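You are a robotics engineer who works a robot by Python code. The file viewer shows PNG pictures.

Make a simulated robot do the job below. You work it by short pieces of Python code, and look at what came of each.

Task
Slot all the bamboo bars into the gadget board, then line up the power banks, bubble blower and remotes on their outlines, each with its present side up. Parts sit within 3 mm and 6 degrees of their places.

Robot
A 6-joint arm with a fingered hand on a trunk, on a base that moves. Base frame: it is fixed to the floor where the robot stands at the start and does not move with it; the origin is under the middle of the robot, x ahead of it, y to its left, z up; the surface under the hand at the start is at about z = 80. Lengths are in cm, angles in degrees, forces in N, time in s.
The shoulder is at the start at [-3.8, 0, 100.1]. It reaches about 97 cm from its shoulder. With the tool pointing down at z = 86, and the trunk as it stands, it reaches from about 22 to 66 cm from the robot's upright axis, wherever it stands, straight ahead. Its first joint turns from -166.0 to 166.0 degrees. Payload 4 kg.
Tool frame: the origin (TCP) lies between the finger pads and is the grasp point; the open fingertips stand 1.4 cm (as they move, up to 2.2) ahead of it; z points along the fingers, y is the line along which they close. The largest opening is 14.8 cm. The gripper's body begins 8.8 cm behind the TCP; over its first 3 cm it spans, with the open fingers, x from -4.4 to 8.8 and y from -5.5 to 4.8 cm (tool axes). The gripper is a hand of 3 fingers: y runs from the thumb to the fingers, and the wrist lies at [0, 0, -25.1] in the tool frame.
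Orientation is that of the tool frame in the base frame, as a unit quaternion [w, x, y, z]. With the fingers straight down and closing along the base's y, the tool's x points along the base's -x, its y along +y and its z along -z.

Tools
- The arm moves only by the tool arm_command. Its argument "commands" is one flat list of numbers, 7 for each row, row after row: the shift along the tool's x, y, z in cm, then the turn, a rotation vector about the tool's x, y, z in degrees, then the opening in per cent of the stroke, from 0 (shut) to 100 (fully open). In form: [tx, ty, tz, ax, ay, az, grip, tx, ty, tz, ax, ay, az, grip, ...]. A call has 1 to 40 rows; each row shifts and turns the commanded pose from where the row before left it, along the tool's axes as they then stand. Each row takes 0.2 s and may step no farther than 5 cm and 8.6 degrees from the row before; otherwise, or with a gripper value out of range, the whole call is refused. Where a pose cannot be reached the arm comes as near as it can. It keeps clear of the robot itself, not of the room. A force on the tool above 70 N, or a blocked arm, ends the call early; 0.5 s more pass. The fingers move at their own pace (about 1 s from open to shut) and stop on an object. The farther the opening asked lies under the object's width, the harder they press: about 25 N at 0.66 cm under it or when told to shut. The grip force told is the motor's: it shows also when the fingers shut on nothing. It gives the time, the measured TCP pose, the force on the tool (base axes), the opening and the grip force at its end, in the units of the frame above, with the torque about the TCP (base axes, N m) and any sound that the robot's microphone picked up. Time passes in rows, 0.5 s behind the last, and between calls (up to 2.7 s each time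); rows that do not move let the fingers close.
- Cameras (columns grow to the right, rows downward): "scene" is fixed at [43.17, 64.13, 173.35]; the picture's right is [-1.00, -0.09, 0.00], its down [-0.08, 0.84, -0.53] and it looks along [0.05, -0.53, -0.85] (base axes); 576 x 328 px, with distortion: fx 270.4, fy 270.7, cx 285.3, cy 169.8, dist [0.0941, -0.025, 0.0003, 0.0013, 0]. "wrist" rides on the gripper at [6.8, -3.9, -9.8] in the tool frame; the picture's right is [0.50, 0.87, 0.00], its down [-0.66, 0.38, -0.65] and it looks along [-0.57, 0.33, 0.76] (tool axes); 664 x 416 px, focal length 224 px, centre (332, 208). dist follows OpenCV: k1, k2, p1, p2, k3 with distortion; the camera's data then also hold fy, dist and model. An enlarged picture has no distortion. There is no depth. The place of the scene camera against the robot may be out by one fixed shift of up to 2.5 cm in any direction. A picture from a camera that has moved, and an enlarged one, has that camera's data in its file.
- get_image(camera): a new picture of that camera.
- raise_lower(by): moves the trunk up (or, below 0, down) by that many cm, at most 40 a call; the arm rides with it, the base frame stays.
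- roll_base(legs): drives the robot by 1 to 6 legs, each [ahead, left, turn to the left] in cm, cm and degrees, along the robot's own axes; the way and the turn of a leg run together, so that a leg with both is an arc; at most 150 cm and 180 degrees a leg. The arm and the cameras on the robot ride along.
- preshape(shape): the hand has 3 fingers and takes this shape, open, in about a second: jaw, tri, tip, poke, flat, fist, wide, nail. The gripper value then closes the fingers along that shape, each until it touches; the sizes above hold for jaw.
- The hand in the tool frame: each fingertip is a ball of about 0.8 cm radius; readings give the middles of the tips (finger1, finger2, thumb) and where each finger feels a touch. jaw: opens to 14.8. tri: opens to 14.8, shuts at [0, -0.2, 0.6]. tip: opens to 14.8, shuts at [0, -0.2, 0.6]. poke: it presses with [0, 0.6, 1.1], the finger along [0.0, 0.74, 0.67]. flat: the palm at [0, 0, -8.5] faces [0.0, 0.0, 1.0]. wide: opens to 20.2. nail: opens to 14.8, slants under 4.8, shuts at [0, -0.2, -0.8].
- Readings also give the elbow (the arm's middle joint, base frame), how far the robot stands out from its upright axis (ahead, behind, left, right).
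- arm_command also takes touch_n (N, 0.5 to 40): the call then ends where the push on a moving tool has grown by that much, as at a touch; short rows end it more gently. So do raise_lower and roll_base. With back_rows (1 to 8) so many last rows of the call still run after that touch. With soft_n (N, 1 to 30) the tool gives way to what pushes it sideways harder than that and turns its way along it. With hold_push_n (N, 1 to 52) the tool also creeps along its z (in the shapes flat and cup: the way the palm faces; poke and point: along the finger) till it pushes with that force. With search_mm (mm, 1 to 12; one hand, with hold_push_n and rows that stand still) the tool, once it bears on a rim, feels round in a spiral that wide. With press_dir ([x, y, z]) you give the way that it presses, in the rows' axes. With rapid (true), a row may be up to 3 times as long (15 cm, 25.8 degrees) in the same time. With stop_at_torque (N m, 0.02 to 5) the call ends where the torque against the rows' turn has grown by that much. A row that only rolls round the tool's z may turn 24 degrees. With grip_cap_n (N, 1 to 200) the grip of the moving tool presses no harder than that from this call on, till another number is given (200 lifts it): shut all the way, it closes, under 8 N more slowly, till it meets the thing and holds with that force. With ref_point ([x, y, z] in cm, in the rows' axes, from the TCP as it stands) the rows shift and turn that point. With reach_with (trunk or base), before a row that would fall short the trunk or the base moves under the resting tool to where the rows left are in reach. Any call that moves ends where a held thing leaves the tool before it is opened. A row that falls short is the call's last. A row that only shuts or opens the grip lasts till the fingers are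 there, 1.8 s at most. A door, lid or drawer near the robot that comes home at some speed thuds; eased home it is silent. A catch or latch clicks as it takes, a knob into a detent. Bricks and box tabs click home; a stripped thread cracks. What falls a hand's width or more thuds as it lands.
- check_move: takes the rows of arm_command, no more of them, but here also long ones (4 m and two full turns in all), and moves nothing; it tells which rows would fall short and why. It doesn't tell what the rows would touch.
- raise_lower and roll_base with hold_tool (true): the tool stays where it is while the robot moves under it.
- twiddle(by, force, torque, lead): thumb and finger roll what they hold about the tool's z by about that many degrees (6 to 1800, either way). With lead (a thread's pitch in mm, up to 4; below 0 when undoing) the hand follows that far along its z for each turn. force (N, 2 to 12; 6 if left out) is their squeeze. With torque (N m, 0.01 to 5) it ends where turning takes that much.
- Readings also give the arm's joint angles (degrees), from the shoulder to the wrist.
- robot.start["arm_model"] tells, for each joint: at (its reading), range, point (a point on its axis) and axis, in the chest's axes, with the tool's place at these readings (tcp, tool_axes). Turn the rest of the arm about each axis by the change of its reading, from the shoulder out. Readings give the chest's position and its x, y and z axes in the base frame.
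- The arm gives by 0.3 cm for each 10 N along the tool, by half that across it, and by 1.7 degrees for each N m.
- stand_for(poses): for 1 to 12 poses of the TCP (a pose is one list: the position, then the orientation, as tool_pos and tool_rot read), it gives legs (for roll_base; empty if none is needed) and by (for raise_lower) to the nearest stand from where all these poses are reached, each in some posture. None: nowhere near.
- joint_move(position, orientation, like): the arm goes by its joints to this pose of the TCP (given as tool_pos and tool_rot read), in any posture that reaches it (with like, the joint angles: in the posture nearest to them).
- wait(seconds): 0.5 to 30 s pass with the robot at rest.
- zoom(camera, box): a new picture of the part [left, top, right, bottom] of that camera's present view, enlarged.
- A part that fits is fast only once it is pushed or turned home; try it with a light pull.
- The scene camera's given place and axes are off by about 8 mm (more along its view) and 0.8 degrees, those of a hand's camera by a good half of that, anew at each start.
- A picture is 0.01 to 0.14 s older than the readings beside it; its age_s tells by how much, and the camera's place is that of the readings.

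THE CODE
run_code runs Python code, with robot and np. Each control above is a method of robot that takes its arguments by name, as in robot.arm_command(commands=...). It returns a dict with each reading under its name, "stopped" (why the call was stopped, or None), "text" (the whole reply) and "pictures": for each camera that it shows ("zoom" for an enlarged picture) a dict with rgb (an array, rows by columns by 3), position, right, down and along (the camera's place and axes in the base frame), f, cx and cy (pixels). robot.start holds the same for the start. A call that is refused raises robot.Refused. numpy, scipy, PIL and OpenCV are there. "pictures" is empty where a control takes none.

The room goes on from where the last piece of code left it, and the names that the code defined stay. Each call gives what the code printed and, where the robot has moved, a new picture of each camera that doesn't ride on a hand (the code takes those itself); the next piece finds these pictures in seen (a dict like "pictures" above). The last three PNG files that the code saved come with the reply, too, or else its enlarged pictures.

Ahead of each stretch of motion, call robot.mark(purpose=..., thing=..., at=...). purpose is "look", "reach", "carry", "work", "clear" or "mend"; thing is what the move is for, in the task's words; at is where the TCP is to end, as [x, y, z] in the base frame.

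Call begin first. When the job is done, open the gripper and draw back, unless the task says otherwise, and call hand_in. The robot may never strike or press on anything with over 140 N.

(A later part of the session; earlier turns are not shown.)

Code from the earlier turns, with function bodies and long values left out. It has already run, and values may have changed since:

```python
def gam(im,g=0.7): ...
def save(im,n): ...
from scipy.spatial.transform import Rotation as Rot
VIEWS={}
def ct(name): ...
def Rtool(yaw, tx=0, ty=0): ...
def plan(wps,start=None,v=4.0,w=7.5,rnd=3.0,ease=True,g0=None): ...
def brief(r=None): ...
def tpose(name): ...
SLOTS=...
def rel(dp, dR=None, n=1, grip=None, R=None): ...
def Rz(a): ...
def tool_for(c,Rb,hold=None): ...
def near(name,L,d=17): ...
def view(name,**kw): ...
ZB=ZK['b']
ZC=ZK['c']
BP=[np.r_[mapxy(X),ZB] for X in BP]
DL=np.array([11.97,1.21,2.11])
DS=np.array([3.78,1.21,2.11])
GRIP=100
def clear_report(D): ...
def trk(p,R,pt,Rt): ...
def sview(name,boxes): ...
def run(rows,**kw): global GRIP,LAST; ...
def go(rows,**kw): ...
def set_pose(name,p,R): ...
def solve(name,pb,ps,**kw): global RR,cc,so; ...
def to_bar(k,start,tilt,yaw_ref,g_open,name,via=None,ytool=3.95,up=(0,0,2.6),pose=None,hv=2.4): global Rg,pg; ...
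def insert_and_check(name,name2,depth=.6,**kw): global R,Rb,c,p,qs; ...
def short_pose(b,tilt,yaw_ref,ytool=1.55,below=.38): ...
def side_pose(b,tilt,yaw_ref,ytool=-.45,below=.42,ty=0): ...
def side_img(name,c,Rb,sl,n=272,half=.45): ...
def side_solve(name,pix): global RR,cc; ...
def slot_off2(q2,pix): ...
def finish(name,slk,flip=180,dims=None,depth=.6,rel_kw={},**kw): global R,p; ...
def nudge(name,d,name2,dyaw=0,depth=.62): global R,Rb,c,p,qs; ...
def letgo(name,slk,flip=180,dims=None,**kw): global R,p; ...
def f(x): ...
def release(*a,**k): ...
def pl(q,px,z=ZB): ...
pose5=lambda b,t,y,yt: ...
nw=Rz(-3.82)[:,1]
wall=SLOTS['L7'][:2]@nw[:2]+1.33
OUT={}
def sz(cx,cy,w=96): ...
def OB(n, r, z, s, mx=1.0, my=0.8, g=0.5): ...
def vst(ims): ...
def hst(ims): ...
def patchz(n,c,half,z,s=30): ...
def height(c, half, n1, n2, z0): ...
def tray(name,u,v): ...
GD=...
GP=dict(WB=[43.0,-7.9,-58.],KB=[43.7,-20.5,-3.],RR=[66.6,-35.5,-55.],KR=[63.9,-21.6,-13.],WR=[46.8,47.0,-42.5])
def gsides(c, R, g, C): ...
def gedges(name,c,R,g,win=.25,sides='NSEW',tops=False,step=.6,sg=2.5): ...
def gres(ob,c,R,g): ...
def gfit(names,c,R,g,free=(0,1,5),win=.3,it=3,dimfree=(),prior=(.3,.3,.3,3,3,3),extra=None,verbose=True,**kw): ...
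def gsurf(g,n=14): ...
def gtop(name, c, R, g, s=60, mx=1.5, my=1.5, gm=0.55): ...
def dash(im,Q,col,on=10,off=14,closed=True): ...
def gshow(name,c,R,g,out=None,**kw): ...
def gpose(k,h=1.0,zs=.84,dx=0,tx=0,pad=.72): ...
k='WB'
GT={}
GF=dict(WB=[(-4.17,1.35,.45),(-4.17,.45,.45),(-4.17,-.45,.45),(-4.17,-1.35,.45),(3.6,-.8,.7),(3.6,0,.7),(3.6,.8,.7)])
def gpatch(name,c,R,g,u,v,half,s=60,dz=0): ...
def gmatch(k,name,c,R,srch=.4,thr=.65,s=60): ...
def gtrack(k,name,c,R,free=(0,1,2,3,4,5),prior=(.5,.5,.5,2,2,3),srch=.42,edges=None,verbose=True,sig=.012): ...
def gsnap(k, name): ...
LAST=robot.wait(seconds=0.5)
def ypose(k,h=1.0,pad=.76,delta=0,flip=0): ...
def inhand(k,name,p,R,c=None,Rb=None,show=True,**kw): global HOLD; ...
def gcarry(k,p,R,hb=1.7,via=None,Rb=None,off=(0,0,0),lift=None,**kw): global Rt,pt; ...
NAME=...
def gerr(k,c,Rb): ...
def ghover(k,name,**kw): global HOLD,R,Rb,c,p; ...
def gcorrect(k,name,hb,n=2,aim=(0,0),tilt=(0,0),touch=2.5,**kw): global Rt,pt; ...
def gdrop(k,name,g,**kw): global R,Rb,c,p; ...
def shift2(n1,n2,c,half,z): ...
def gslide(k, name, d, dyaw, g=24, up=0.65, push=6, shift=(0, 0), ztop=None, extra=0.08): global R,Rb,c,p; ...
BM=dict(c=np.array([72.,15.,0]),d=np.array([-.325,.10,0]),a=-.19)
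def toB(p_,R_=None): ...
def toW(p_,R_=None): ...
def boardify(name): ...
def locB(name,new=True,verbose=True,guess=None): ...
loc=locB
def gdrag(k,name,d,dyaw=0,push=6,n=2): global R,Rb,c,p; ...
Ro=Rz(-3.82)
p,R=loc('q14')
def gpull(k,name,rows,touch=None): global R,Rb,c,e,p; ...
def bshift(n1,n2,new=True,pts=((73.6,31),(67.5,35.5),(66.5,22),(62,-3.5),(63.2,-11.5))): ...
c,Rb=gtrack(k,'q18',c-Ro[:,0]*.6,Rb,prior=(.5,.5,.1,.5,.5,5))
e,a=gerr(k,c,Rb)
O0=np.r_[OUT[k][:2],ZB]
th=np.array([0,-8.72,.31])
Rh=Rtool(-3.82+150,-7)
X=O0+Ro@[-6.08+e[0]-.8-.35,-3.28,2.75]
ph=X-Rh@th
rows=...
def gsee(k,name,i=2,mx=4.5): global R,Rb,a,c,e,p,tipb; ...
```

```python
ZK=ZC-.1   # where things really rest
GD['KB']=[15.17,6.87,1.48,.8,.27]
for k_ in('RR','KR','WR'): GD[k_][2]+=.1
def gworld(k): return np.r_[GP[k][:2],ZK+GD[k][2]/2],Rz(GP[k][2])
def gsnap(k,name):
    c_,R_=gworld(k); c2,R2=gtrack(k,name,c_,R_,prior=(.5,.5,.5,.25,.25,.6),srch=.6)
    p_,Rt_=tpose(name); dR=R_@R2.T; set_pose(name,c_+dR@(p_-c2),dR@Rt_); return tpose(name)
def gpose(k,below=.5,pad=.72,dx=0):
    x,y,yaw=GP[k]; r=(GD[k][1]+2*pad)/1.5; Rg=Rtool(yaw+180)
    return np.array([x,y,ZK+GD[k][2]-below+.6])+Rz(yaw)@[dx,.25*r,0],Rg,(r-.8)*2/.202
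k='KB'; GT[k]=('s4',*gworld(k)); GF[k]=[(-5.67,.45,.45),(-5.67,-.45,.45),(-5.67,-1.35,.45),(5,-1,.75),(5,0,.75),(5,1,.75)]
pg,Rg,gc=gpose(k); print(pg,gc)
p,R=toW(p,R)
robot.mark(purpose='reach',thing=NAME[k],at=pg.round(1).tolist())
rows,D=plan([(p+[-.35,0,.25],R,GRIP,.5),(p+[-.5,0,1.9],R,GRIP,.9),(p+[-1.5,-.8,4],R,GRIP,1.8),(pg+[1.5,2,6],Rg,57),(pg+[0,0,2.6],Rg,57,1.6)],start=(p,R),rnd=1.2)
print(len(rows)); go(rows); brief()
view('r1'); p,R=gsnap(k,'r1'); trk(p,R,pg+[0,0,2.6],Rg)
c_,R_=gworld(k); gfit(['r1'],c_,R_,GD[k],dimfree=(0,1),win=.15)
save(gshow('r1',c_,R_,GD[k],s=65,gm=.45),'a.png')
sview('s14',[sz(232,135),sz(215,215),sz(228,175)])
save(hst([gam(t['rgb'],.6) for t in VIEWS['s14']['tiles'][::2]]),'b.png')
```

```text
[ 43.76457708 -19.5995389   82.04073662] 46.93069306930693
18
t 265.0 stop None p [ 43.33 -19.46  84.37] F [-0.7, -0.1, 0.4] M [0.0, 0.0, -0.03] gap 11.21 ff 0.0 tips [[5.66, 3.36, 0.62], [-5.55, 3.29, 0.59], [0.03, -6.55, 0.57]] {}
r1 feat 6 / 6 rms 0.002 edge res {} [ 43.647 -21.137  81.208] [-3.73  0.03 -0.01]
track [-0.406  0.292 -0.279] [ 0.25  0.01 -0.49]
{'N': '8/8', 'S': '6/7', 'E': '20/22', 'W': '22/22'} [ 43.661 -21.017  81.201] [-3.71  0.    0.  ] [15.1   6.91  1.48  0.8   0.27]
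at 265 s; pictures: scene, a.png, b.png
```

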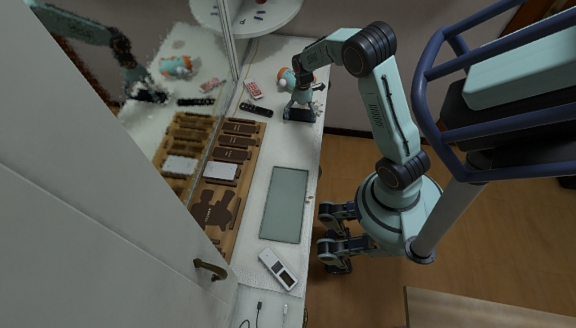

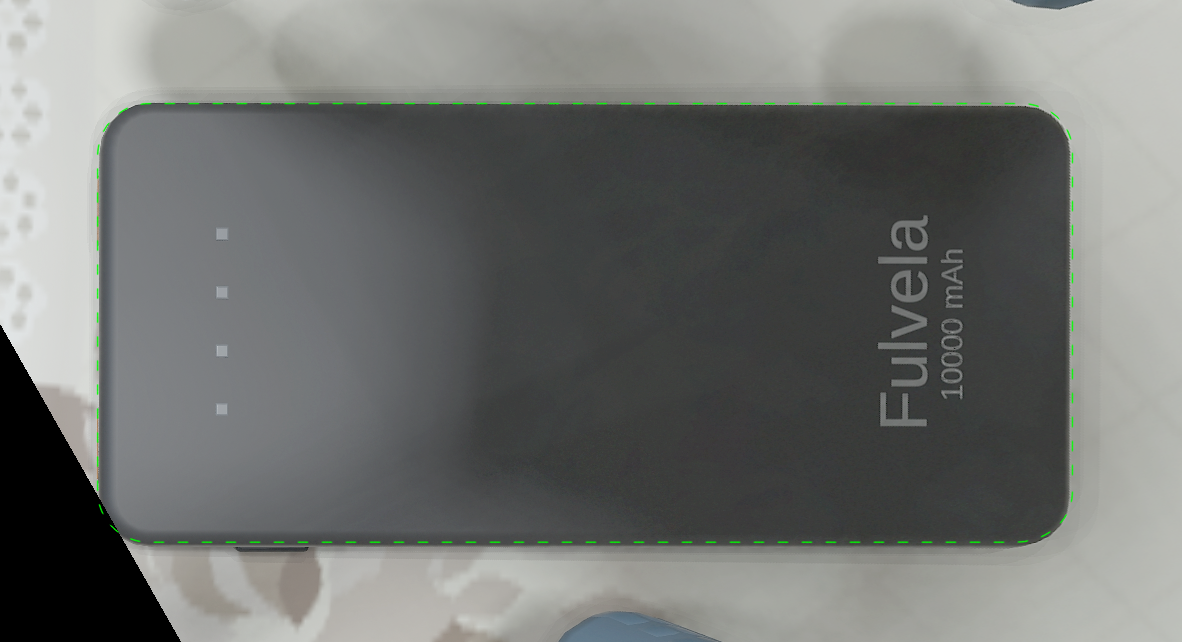

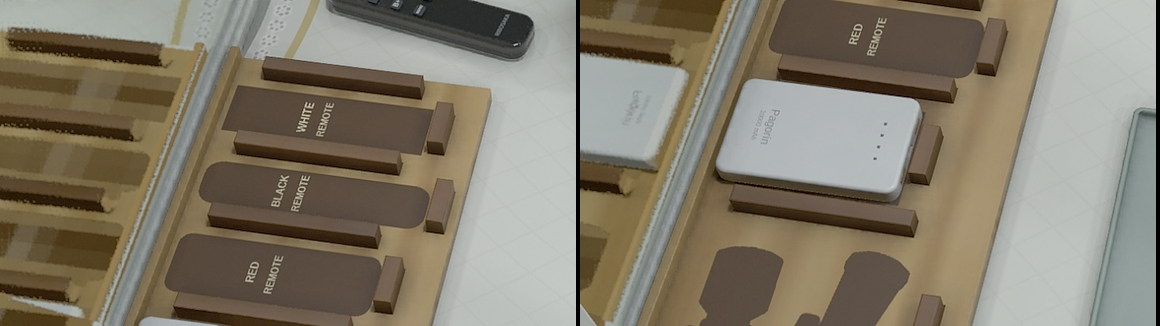

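```python
GP[k]=[*(c_+R_@[-.015,-.012,0])[:2],-3.66]; GT[k]=('r1',*gworld(k)); GF[k]=[(-5.67,1.35,.45)]+GF[k]; GD[k]=[15.14,6.87,1.48,.8,.27]
pg,Rg,gc=gpose(k,below=.5)
rows,D=plan([(pg+[0,0,1.6],Rg,56,.6),(pg,Rg,56,.5)],start=(p,R),rnd=.8)
run(rows,touch_n=3); brief()
if LAST['stopped'] is None:
    run([[0]*6+[48],[0]*6+[15]]+[[0]*6+[15]]*3,grip_cap_n=15); brief()
    p,R=pg,Rg; c2,R2=inhand(k,'r2',p,R,*gworld(k),srch=.8)
```

```text
t 266.6 stop None p [ 43.92 -19.66  82.16] F [-0.6, -0.4, 0.3] M [-0.02, 0.0, 0.01] gap 11.39 ff 0.1 tips [[5.58, 3.35, 0.66], [-5.69, 3.17, 0.6], [0.02, -6.54, 0.57]] {}
t 268.9 stop None p [ 43.93 -19.67  82.13] F [0.3, -0.3, -0.2] M [-0.01, -0.01, -0.02] gap 8.11 ff 14.5 tips [[3.54, 2.53, 0.56], [-3.49, 2.47, 0.47], [-0.02, -5.44, 0.56]] {'touch': [[3.56, 1.92, 0.6], [-3.48, 1.9, 0.52], [0.1, -5.06, 0.58]]}
r2 feat 7 / 7 rms 0.0 edge res {} [ 43.432 -21.107  81.207] [-4.02 -0.05  0.25]
in tool [ 0.223 -1.514  0.834] turn [ 0.25 -0.05 -0.36] top at tool z 0.09
at 269 s; pictures: scene, a.png
```

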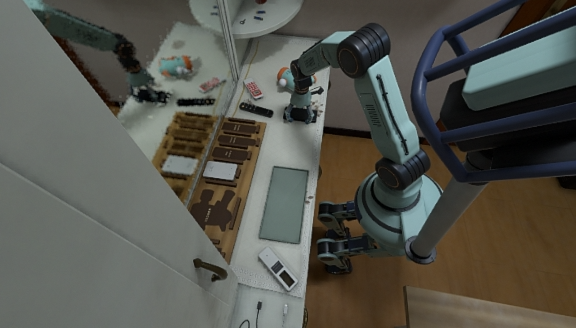

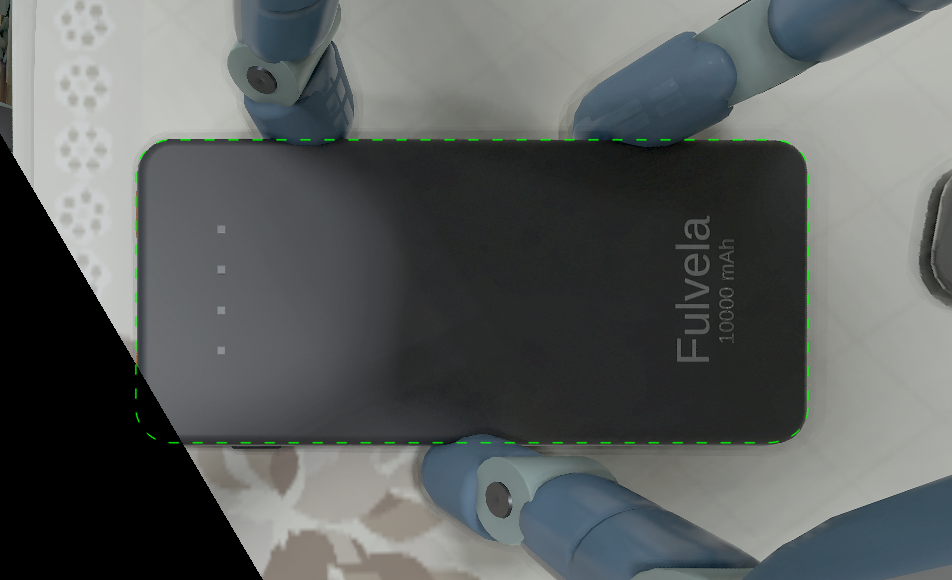

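```python
pt,Rt=tool_for(np.r_[OUT[k][:2],ZB+1.4+GD[k][2]/2],Rz(-3.82))
robot.mark(purpose='carry',thing=NAME[k],at=pt.round(1).tolist())
run(rel([0,0,.25],None,1,R=R)+rel([0,0,.65],None,2,R=R)); brief()
p=p+[0,0,.9]
c3,R3=inhand(k,'r3',p,R)
```

```text
t 270.0 stop None p [ 43.78 -19.69  83.01] F [0.5, 0.8, -3.5] M [0.04, -0.01, -0.01] gap 8.1 ff 15.3 tips [[3.66, 2.19, 0.47], [-3.4, 2.22, 0.52], [0.03, -5.7, 0.46]] {'touch': [[3.66, 1.68, 0.54], [-3.43, 1.71, 0.49], [0.01, -5.16, 0.5]]}
r3 feat 7 / 7 rms 0.001 edge res {} [ 43.366 -21.343  82.124] [-3.3   0.06  0.37]
in tool [ 0.274 -1.754  0.817] turn [0.13 0.12 0.73] top at tool z 0.08
at 270 s; pictures: scene, a.png
```

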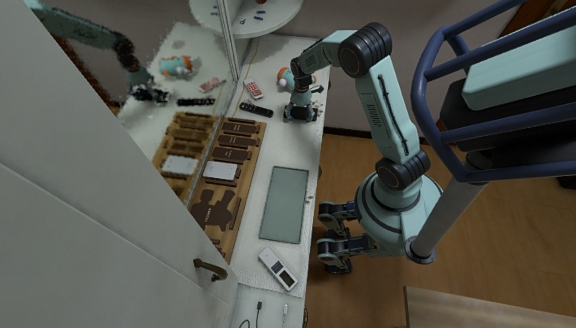

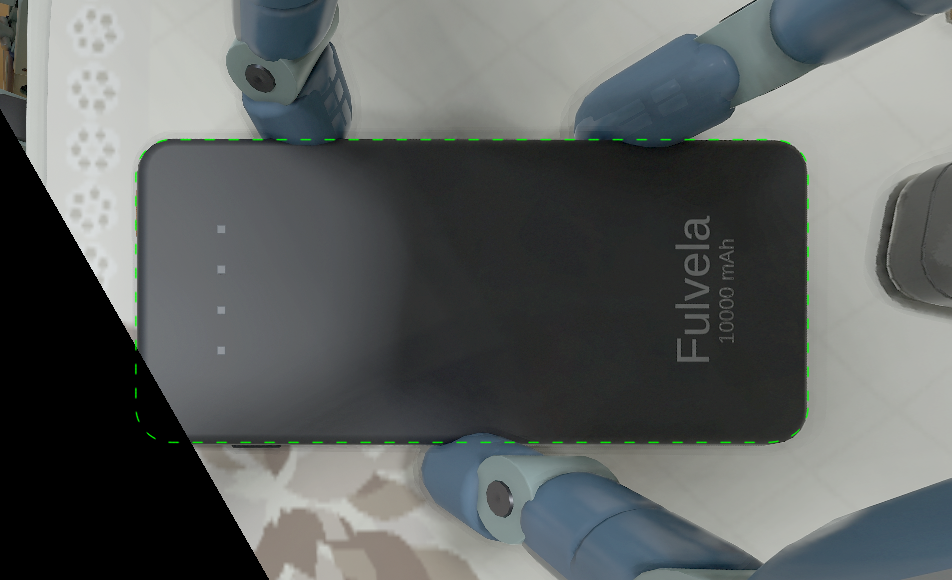

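```python
Ro=Rz(-3.82); Rl=Ro@Rot.from_euler('x',3,degrees=True).as_matrix()
p,R=toB(p,R)
gcarry(k,p,R,hb=2.3,Rb=Rl,off=Ro@[-.1,-1.3,0]); ghover(k,'r4')
wallB=wall-.06
print('wall: tcp',wallB-p@nw,'palm',wallB-(p+R@[0,4.8,-8.8])@nw,'wrist',wallB-(p-25.1*R[:,2])@nw)
```

```text
t 275.9 stop None p [73.9  45.62 85.9 ] F [0.2, -0.5, -1.8] M [0.03, 0.0, -0.01] gap 8.1 ff 14.5 tips [[3.71, 2.1, 0.49], [-3.4, 2.22, 0.52], [0.03, -5.7, 0.46]] {'touch': [[3.74, 1.63, 0.52], [-3.39, 1.73, 0.53], [-0.06, -5.32, 0.48]]}
r4 n 2 corr [ 0.067  0.038  0.014  0.011 -0.038  0.035] rms 0.002
track [0.088 0.058 0.131] [0.02 0.02 0.37]
r4 feat 7 / 7 rms 0.0 edge res {} [73.662 43.811 84.999] [-3.18 -0.12  3.12]
in tool [ 0.278 -1.848  0.835]
KB off (along, left, up) [-0.011 -1.331  2.408] turn [ 3.12 -0.12  0.64]
wall: tcp 5.628812100905158 palm 1.2407656192155372 wrist 6.789178035103866
at 276 s; pictures: scene, a.png
```

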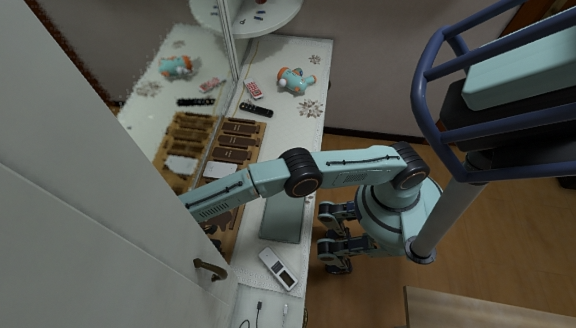

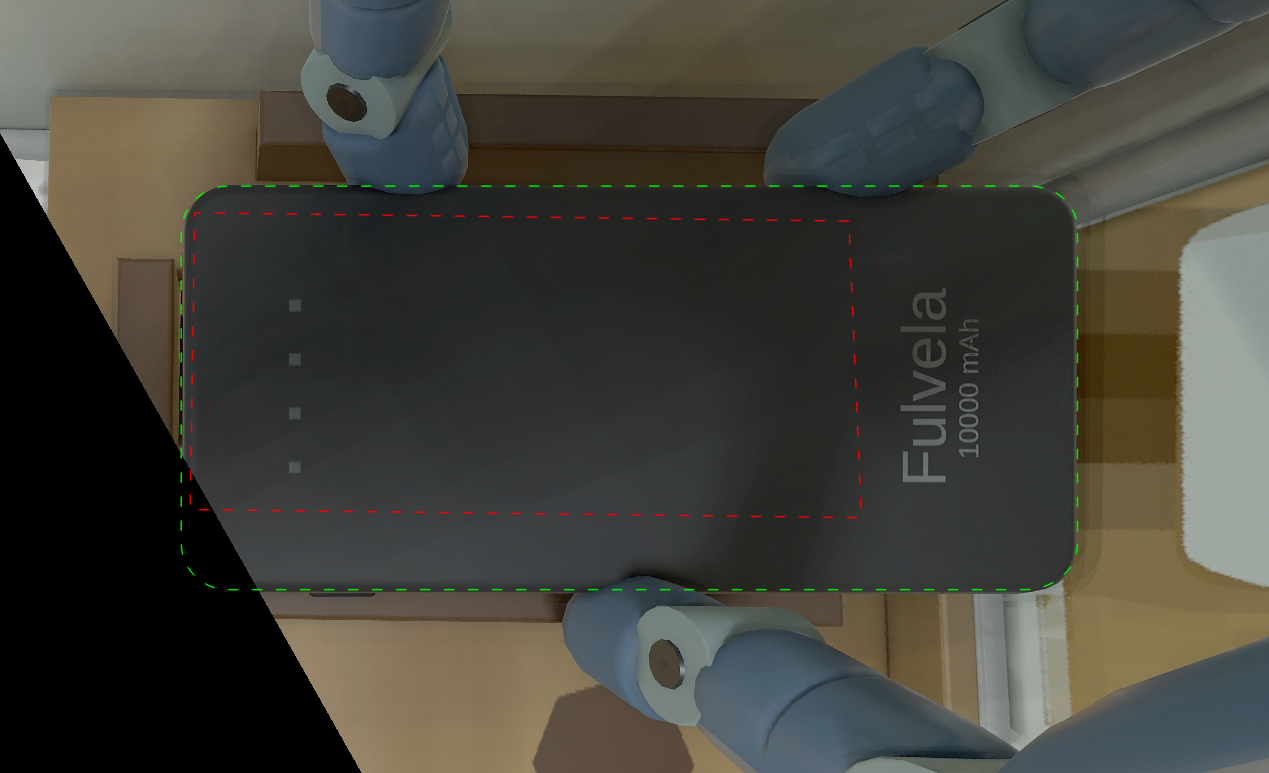

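```python
def barcheck(name,k,slots,s=55,mx=3.5,my=5):
    r_=OUT[k].copy(); r_[2]=-3.82; z=ZB+1.32; im=OB(name,r_,z,s,mx,my,.5); L,W=r_[3]/2+mx,r_[4]/2+my
    for n in slots:
        s_=SLOTS[n]; d=DL if n[0]=='L' else DS
        Q=(np.r_[s_[:2],0]+np.array([[a*d[0]/2,b*d[1]/2,0] for a,b in((1,1),(-1,1),(-1,-1),(1,-1))])@Rz(s_[2]).T-np.r_[r_[:2],0])@Rz(-3.82)
        dash(im,np.c_[(Q[:,0]+L)*s-.5,(W-Q[:,1])*s-.5],(0,255,255),8,16)
    return im
save(barcheck('r4','KB',['L6','L7','S5']),'a.png')
print(near('r4',BP))
```

```text
[array([75.69134878, 46.75482639, 81.85124619]), array([75.48137486, 43.39333179, 81.85124619]), array([73.70824362, 32.31229705, 81.85124619]), array([73.56853398, 29.596704  , 81.85124619]), array([74.98720715, 37.17119016, 81.85124619]), array([80.01712137, 33.76524868, 81.85124619]), array([79.67061713, 27.33956246, 81.85124619]), array([73.49004938, 34.80554699, 81.85124619]), array([81.431516  , 48.07967853, 81.85124619]), array([81.01046601, 41.28252566, 81.85124619]), array([66.44736031, 48.97518427, 81.85124619])]
at 276 s; pictures: a.png
```

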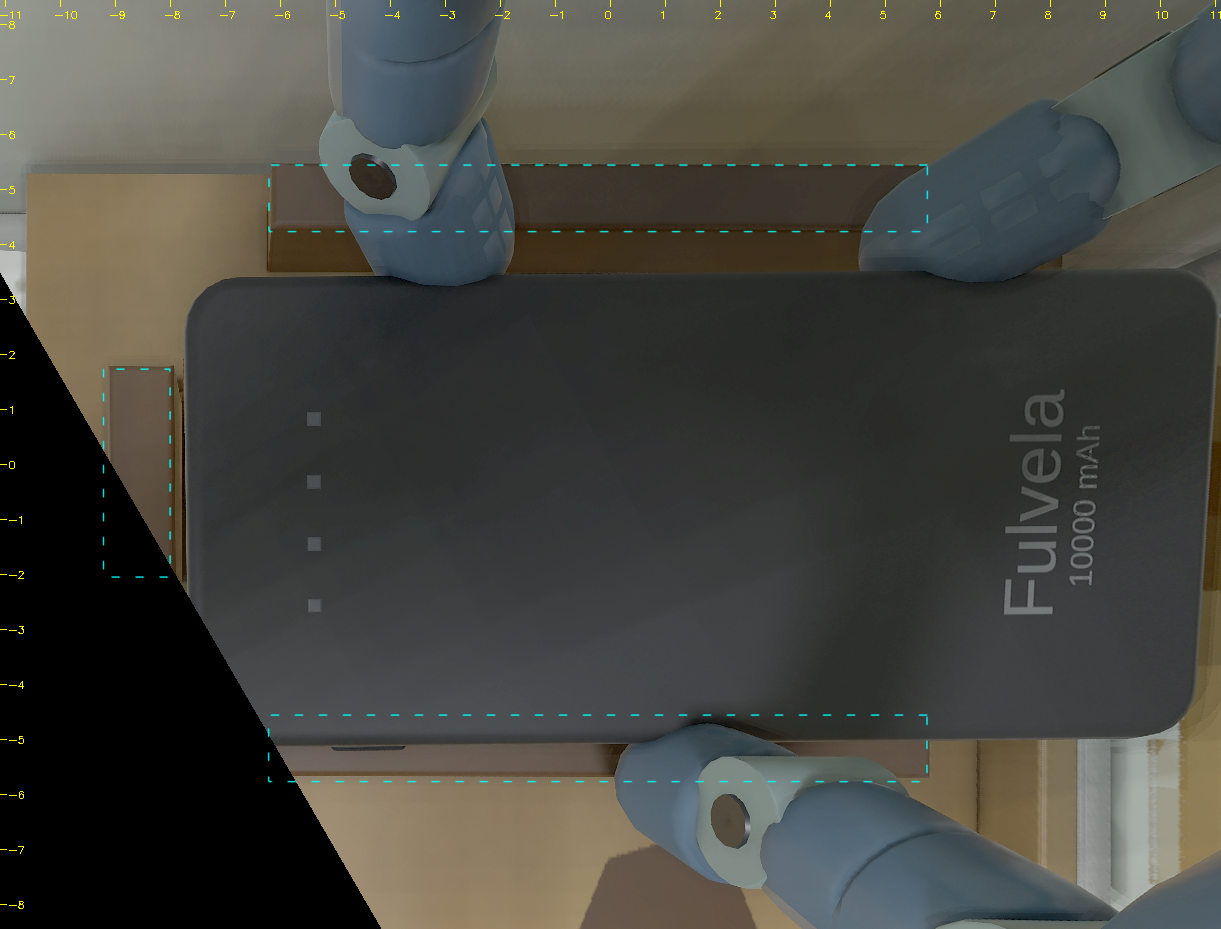

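```python
r_=np.array([*(OUT[k][:2]+(Ro@[-9,4.5,0])[:2]),-3.82,7,6.])
save(vst([hst([OB(n,r_,ZB,80,0,0,.5) for n in('v1','r4')]),hst([OB(n,r_,ZB,80,0,0,.5) for n in('e5','p2')])]),'a.png')
for n in('v1','r4','e5','p2'): print(n,(Ro.T@(ct(n)[0]['position']-np.r_[r_[:2],ZB])).round(2))
print('wall in this frame',wall-np.r_[r_[:2],0]@nw)
```

```text
v1 [-18.75 -40.64  35.41]
r4 [ 2.21 -8.21 14.31]
e5 [ 1.6  -8.31 13.21]
p2 [  3.36 -12.81  13.07]
wall in this frame 1.6653211703381956
at 276 s; pictures: a.png
```

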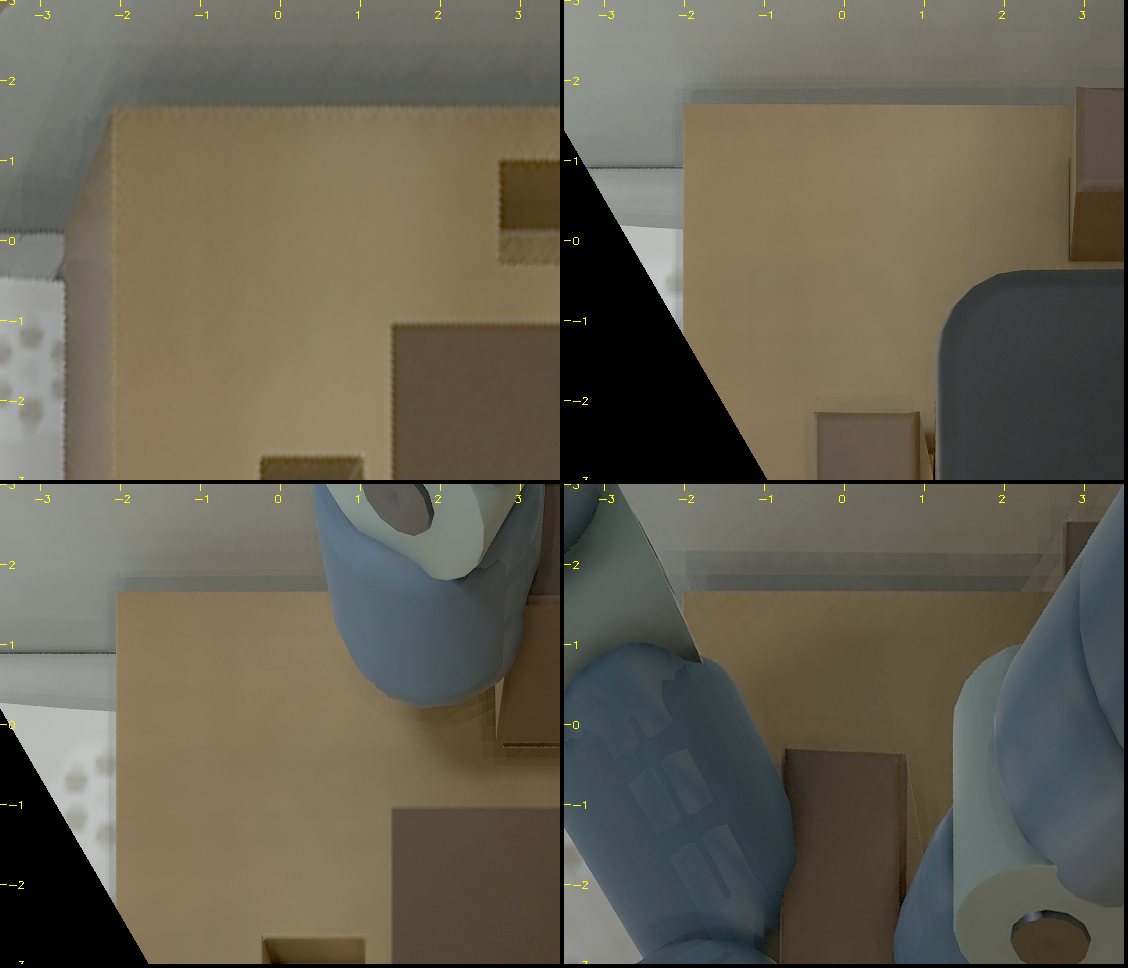

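```python
gcorrect(k,'r5',1.47,n=3,aim=(-.02,-.24),tilt=(2.8,0),touch=3.5)
O0=np.r_[OUT[k][:2],ZB]
print([ (Ro.T@(p+R@np.array(t)-O0)).round(2) for t in LAST['fingertips']])
r_=np.array([*(OUT[k][:2]+(Ro@[-9,4.5,0])[:2]),-3.82,7,6.])
save(hst([OB(n,r_,ZB,80,0,0,.5) for n in('v1','r5')]),'b.png')
```

```text
t 277.4 stop None p [74.   46.73 85.03] F [0.5, 0.8, -2.7] M [0.04, -0.07, -0.03] gap 8.1 ff 14.8 tips [[3.71, 2.1, 0.49], [-3.4, 2.22, 0.52], [0.03, -5.7, 0.46]] {'touch': [[3.64, 1.65, 0.48], [-3.37, 1.64, 0.46], [0.0, -5.36, 0.53]]}
r5 n 3 corr [ 0.076  0.062  0.008 -0.017 -0.022  0.106] rms 0.007
track [0.013 0.051 0.067] [-0.05 -0.52 -0.35]
r5 feat 7 / 7 rms 0.0 edge res {} [73.737 44.954 84.12 ] [-4.18 -0.58  2.81]
in tool [ 0.277 -1.846  0.841]
KB off (along, left, up) [-0.011 -0.185  1.529] turn [ 2.81 -0.58 -0.36]
[array([-3.38,  3.8 ,  2.75]), array([3.73, 3.8 , 2.78]), array([ 0.17, -4.05,  2.5 ])]
at 277 s; pictures: scene, a.png, b.png
```

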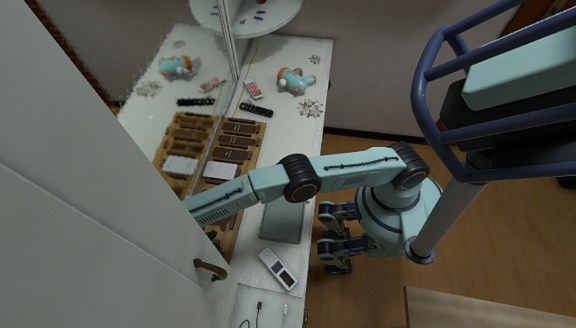

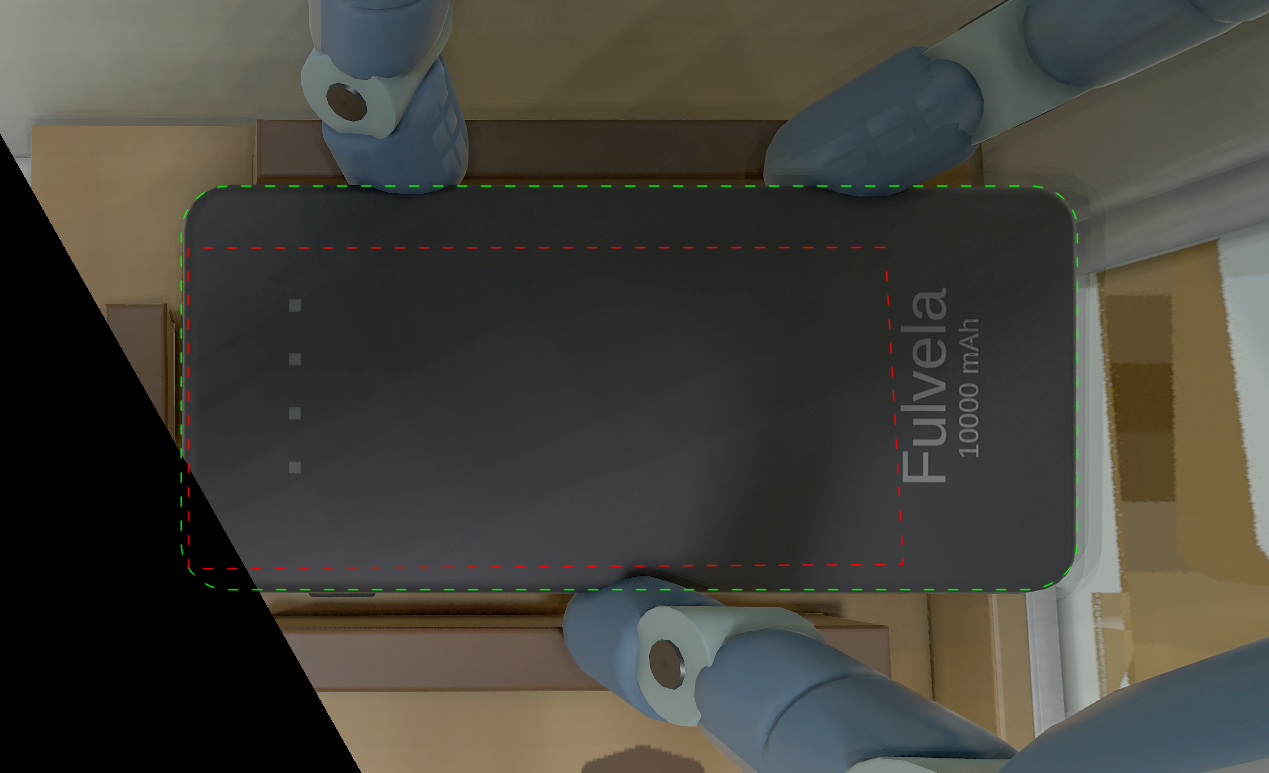

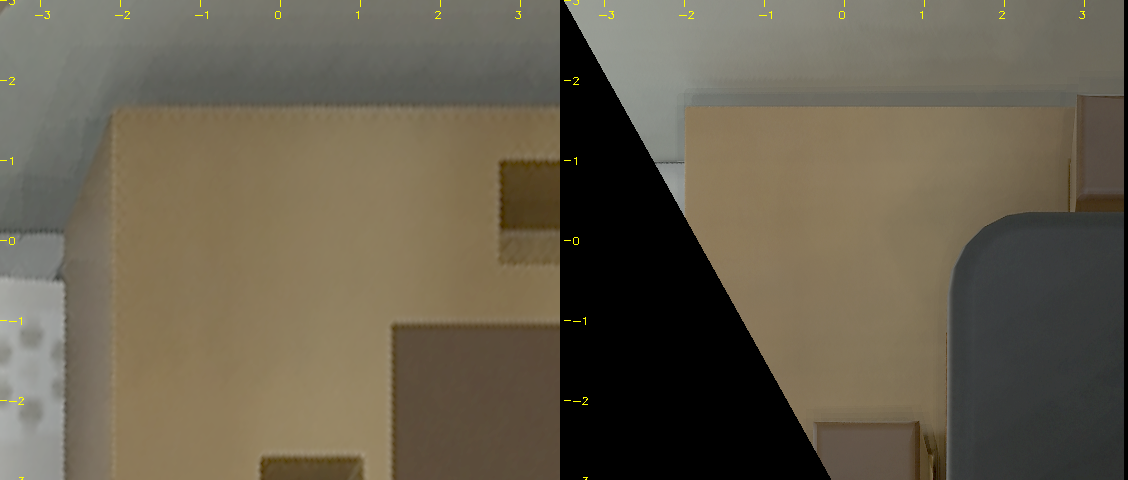

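```python
robot.mark(purpose='clear',thing=NAME[k],at=(p+[0,-1,3]).round(1).tolist())
run(rel(Ro@[0,-.08,-.1],None,1,R=R)+[[0]*6+[GRIP]]+[[0]*6+[54]]); brief()
p,R=loc('r6'); c,Rb=gtrack(k,'r6',np.r_[OUT[k][:2],ZB+GD[k][2]/2],Rz(-3.82),prior=(.5,.5,.1,.5,.5,5),srch=.7); gerr(k,c,Rb)
save(gshow('r6',c,Rb,GD[k],OUT[k],s=58,mx=3,my=3,gm=.45),'a.png')
save(hst([OB(n,r_,ZB,80,0,0,.5) for n in('v1','r6')]),'b.png')
```

```text
t 279.1 stop None p [73.93 46.71 84.9 ] F [-0.3, -0.5, 0.9] M [-0.06, -0.01, 0.0] gap 11.04 ff 0.0 tips [[5.41, 3.24, 0.58], [-5.43, 3.12, 0.58], [-0.02, -6.56, 0.62]] {'touch': [None, None, [0.26, -7.03, 1.3]]}
r6 n 2 corr [ 0.082  0.013 -0.005  0.02  -0.037  0.035] rms 0.004
r6 feat 7 / 7 rms 0.001 edge res {} [73.742 44.845 82.666] [-4.1  -0.18 -0.01]
KB off (along, left, up) [ 0.    -0.294  0.075] turn [-0.01 -0.18 -0.28]
at 279 s; pictures: scene, a.png, b.png
```

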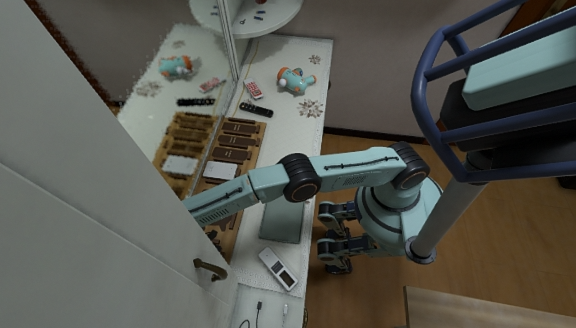

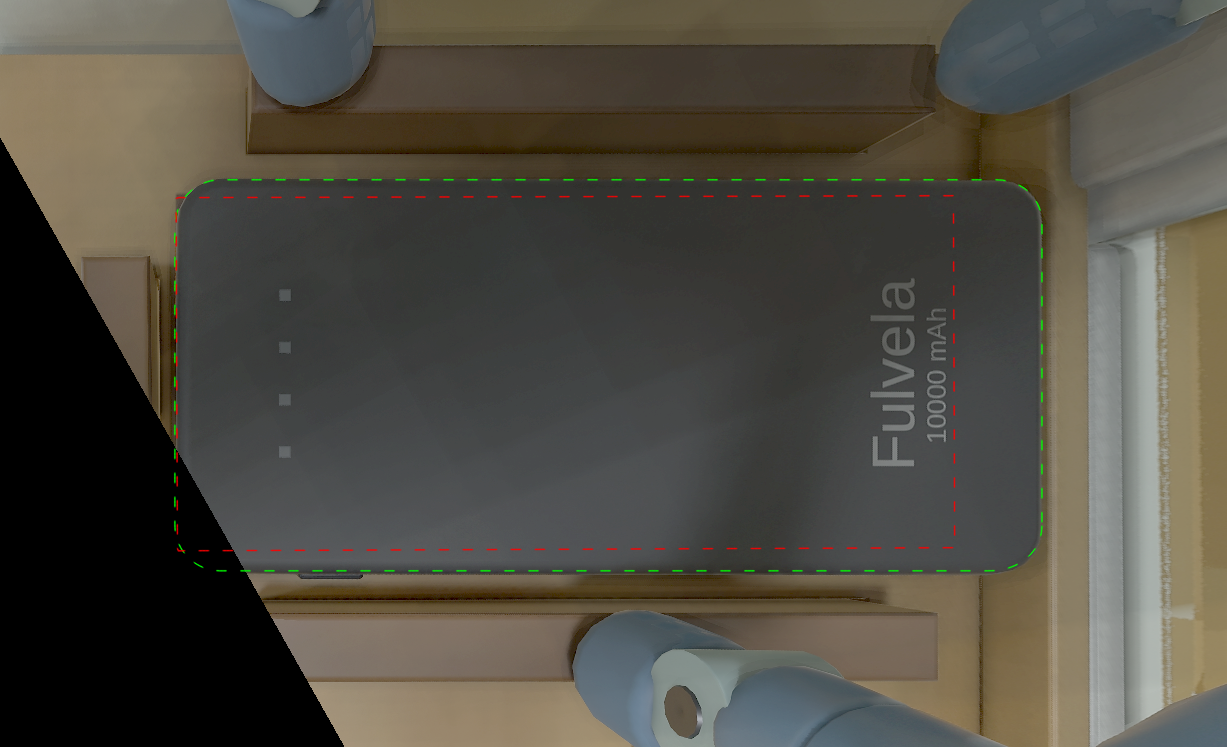

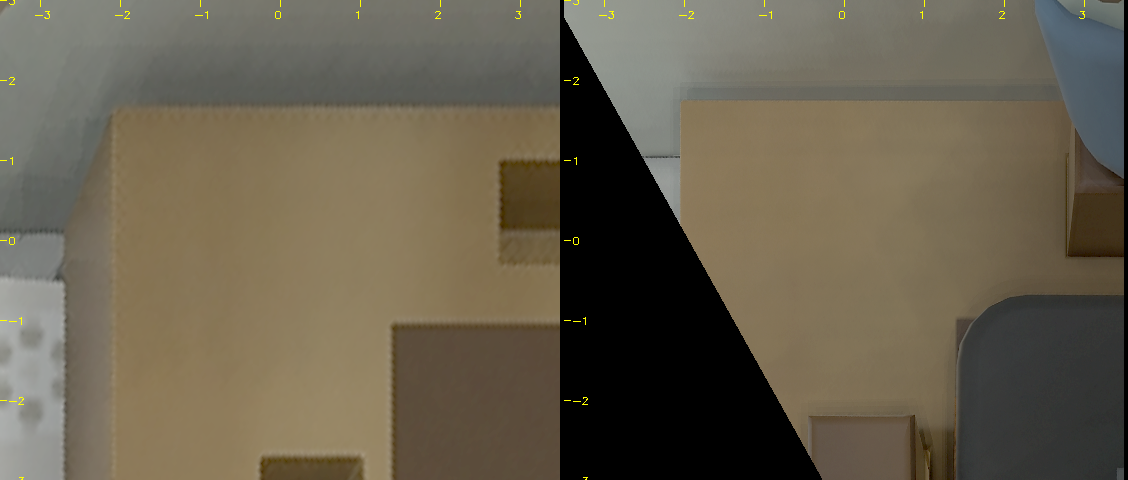

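```python
Rh=Rtool(176.18); ph=O0+Ro@[-.22,-4.9-4.04,2.75+.6]
robot.mark(purpose='mend',thing=NAME[k],at=(ph-[0,0,1.5]).round(1).tolist())
rows,D=plan([(p+[0,0,.5],R,GRIP,.5),(p+Ro@[0,-1,1.1],R,GRIP,1),(ph+Ro@[0,1.5,.7],Rh,72),(ph,Rh,72,.8)],start=(p,R),rnd=1); print(len(rows))
go(rows); brief()
def tipsB(k): return [(Ro.T@(p+R@np.array(t)-np.r_[OUT[k][:2],ZB])).round(2) for t in LAST['fingertips']]
p,R=loc('r7'); trk(p,R,ph,Rh); c,Rb=gtrack(k,'r7',c,Rb,prior=(.5,.5,.1,.5,.5,5)); e,a=gerr(k,c,Rb); print(tipsB(k))
save(barcheck('r7','KB',['L6','L7','S5'],my=5),'a.png')
save(hst([OB(n,r_,ZB,80,0,0,.5) for n in('v1','r7')]),'b.png')
```

```text
7
t 280.9 stop None p [72.68 36.31 85.16] F [-0.9, -0.2, 0.2] M [0.01, 0.01, -0.02] gap 14.67 ff 0.1 tips [[6.98, 4.13, 0.65], [-6.98, 4.05, 0.57], [-0.05, -8.08, 0.53]] {}
r7 n 14 corr [ 0.133 -0.017 -0.047  0.013 -0.008  0.153] rms 0.004
track [-0.044  0.011 -0.089] [0.19 0.1  0.07]
r7 feat 3 / 7 rms 0.001 edge res {} [73.701 44.756 82.644] [-4.18 -0.13 -0.11]
KB off (along, left, up) [-0.035 -0.386  0.052] turn [-0.11 -0.13 -0.36]
[array([-7.25, -4.81,  2.64]), array([ 6.71, -4.87,  2.69]), array([ -0.21, -17.01,   2.71])]
at 281 s; pictures: scene, a.png, b.png
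```

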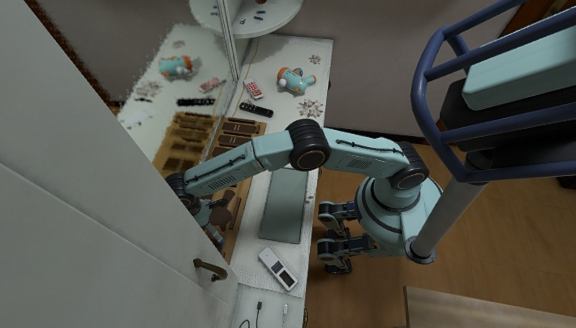

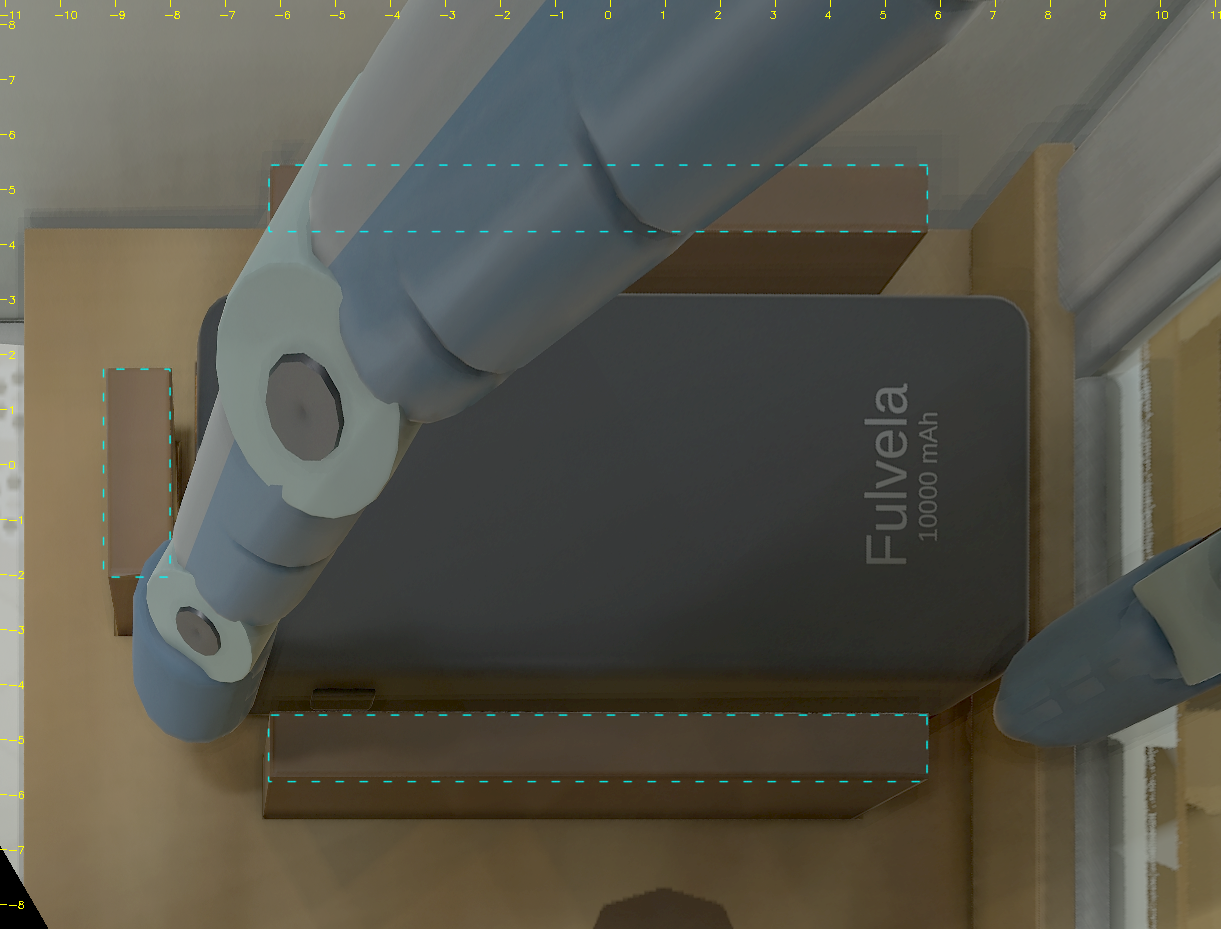

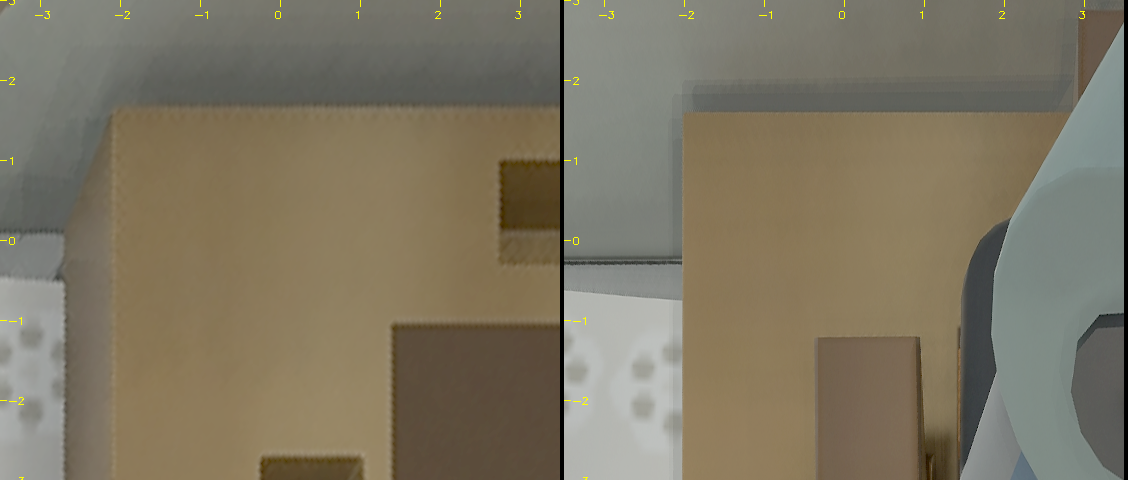

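```python
run(rel(Ro@[.04,-.05,-1.4],None,3,R=R)+rel(Ro@[0,.62,0],None,3,R=R),touch_n=6); brief()
p,R=loc('r8'); c,Rb=gtrack(k,'r8',c+Ro[:,1]*.3,Rb,prior=(.5,.5,.05,.3,.3,2),srch=.6); e,a=gerr(k,c,Rb); print(tipsB(k))
save(gshow('r8',c,Rb,GD[k],OUT[k],s=58,mx=3,my=3,gm=.45),'a.png')
```

```text
t 282.6 stop None p [72.87 36.74 83.71] F [0.8, 0.0, 0.6] M [-0.02, -0.02, -0.04] gap 14.67 ff 0.0 tips [[6.98, 4.13, 0.65], [-6.98, 4.05, 0.57], [-0.05, -8.08, 0.53]] {'touch': [None, [-7.46, 4.85, 0.37], None]}
r8 n 12 corr [ 0.096  0.066 -0.008 -0.08  -0.048  0.196] rms 0.005
r8 feat 3 / 7 rms 0.001 edge res {} [73.728 44.924 82.64 ] [-4.2  -0.11 -0.14]
KB off (along, left, up) [-0.019 -0.216  0.048] turn [-0.14 -0.11 -0.38]
[array([-7.12, -4.29,  1.22]), array([ 6.84, -4.36,  1.27]), array([ -0.08, -16.5 ,   1.3 ])]
at 283 s; pictures: scene, a.png
```

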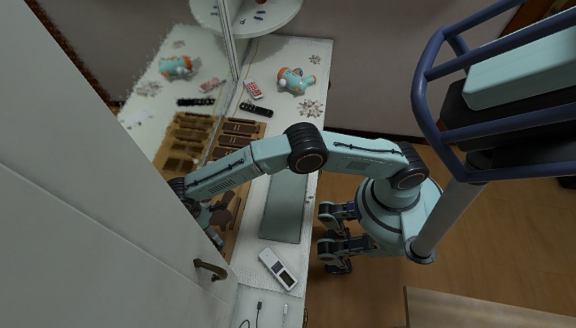

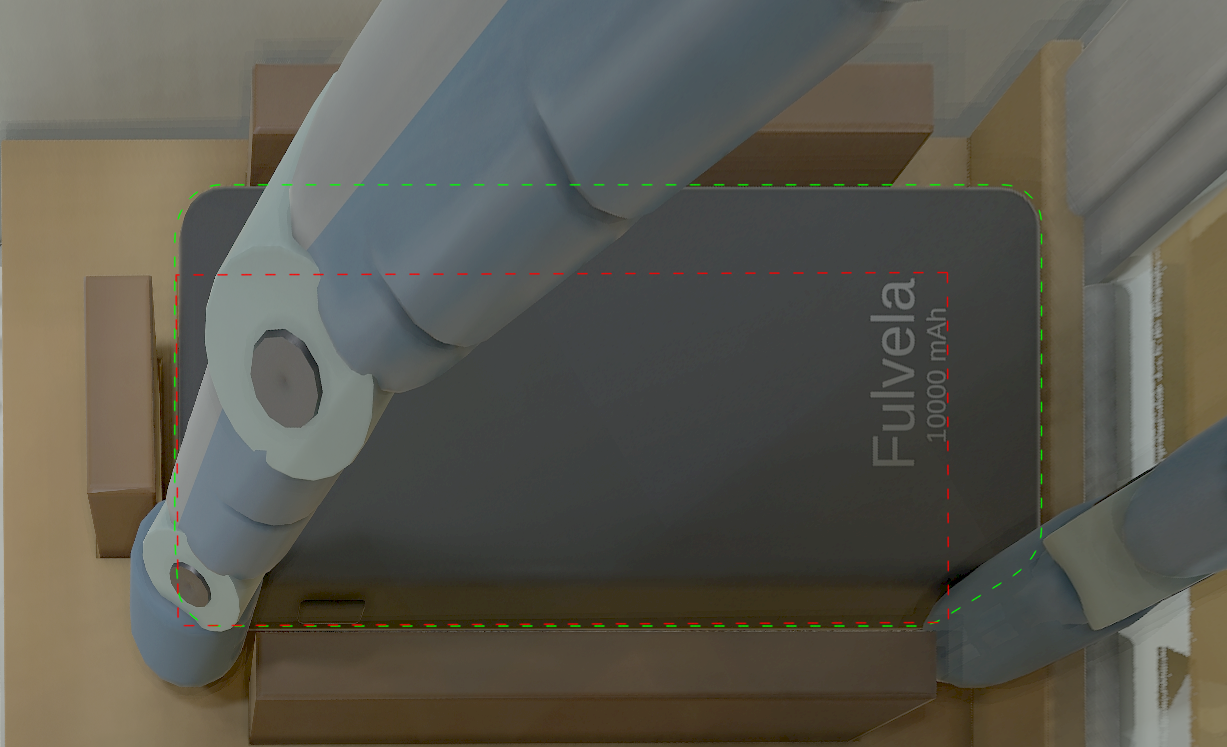

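```python
def gflat(k,name,c,Rb,**kw):
    c2,R2=gtrack(k,name,np.r_[c[:2],ZB+GD[k][2]/2],Rz(Rot.from_matrix(Rb).as_euler('ZYX',degrees=True)[0]),free=(0,1,5),prior=(1,1,1,1,1,8),srch=.6,**kw); gerr(k,c2,R2); return c2,R2
c,Rb=gflat(k,'r8',c,Rb); e=Ro.T@(c-O0)
run(rel(Ro@[0,min(.2,-e[1]),0],None,2,R=R),touch_n=6); brief()
p,R=loc('r9'); c,Rb=gflat(k,'r9',c,Rb); print(tipsB(k))
save(gshow('r9',c,Rb,GD[k],OUT[k],s=58,mx=3,my=3,gm=.45),'a.png')
```

```text
r8 feat 3 / 7 rms 0.0 edge res {} [73.796 44.965 82.591] [-3.95  0.    0.  ]
KB off (along, left, up) [ 0.046 -0.171  0.   ] turn [ 0.    0.   -0.13]
t 283.2 stop None p [72.87 37.05 83.75] F [0.4, -1.0, 0.0] M [-0.02, -0.04, -0.01] gap 14.67 ff 0.0 tips [[6.99, 4.02, 0.57], [-6.98, 4.05, 0.57], [-0.05, -8.08, 0.53]] {'touch': [[7.0, 4.79, 0.58], [-7.46, 4.85, 0.38], None]}
r9 n 12 corr [ 0.07  -0.119 -0.029 -0.134 -0.026  0.202] rms 0.007
r9 feat 3 / 7 rms 0.0 edge res {} [73.798 45.081 82.591] [-3.99  0.    0.  ]
KB off (along, left, up) [ 0.041 -0.055  0.   ] turn [ 0.    0.   -0.17]
[array([-7.18, -4.28,  1.33]), array([ 6.79, -4.24,  1.29]), array([ -0.13, -16.37,   1.32])]
at 283 s; pictures: scene, a.png
```

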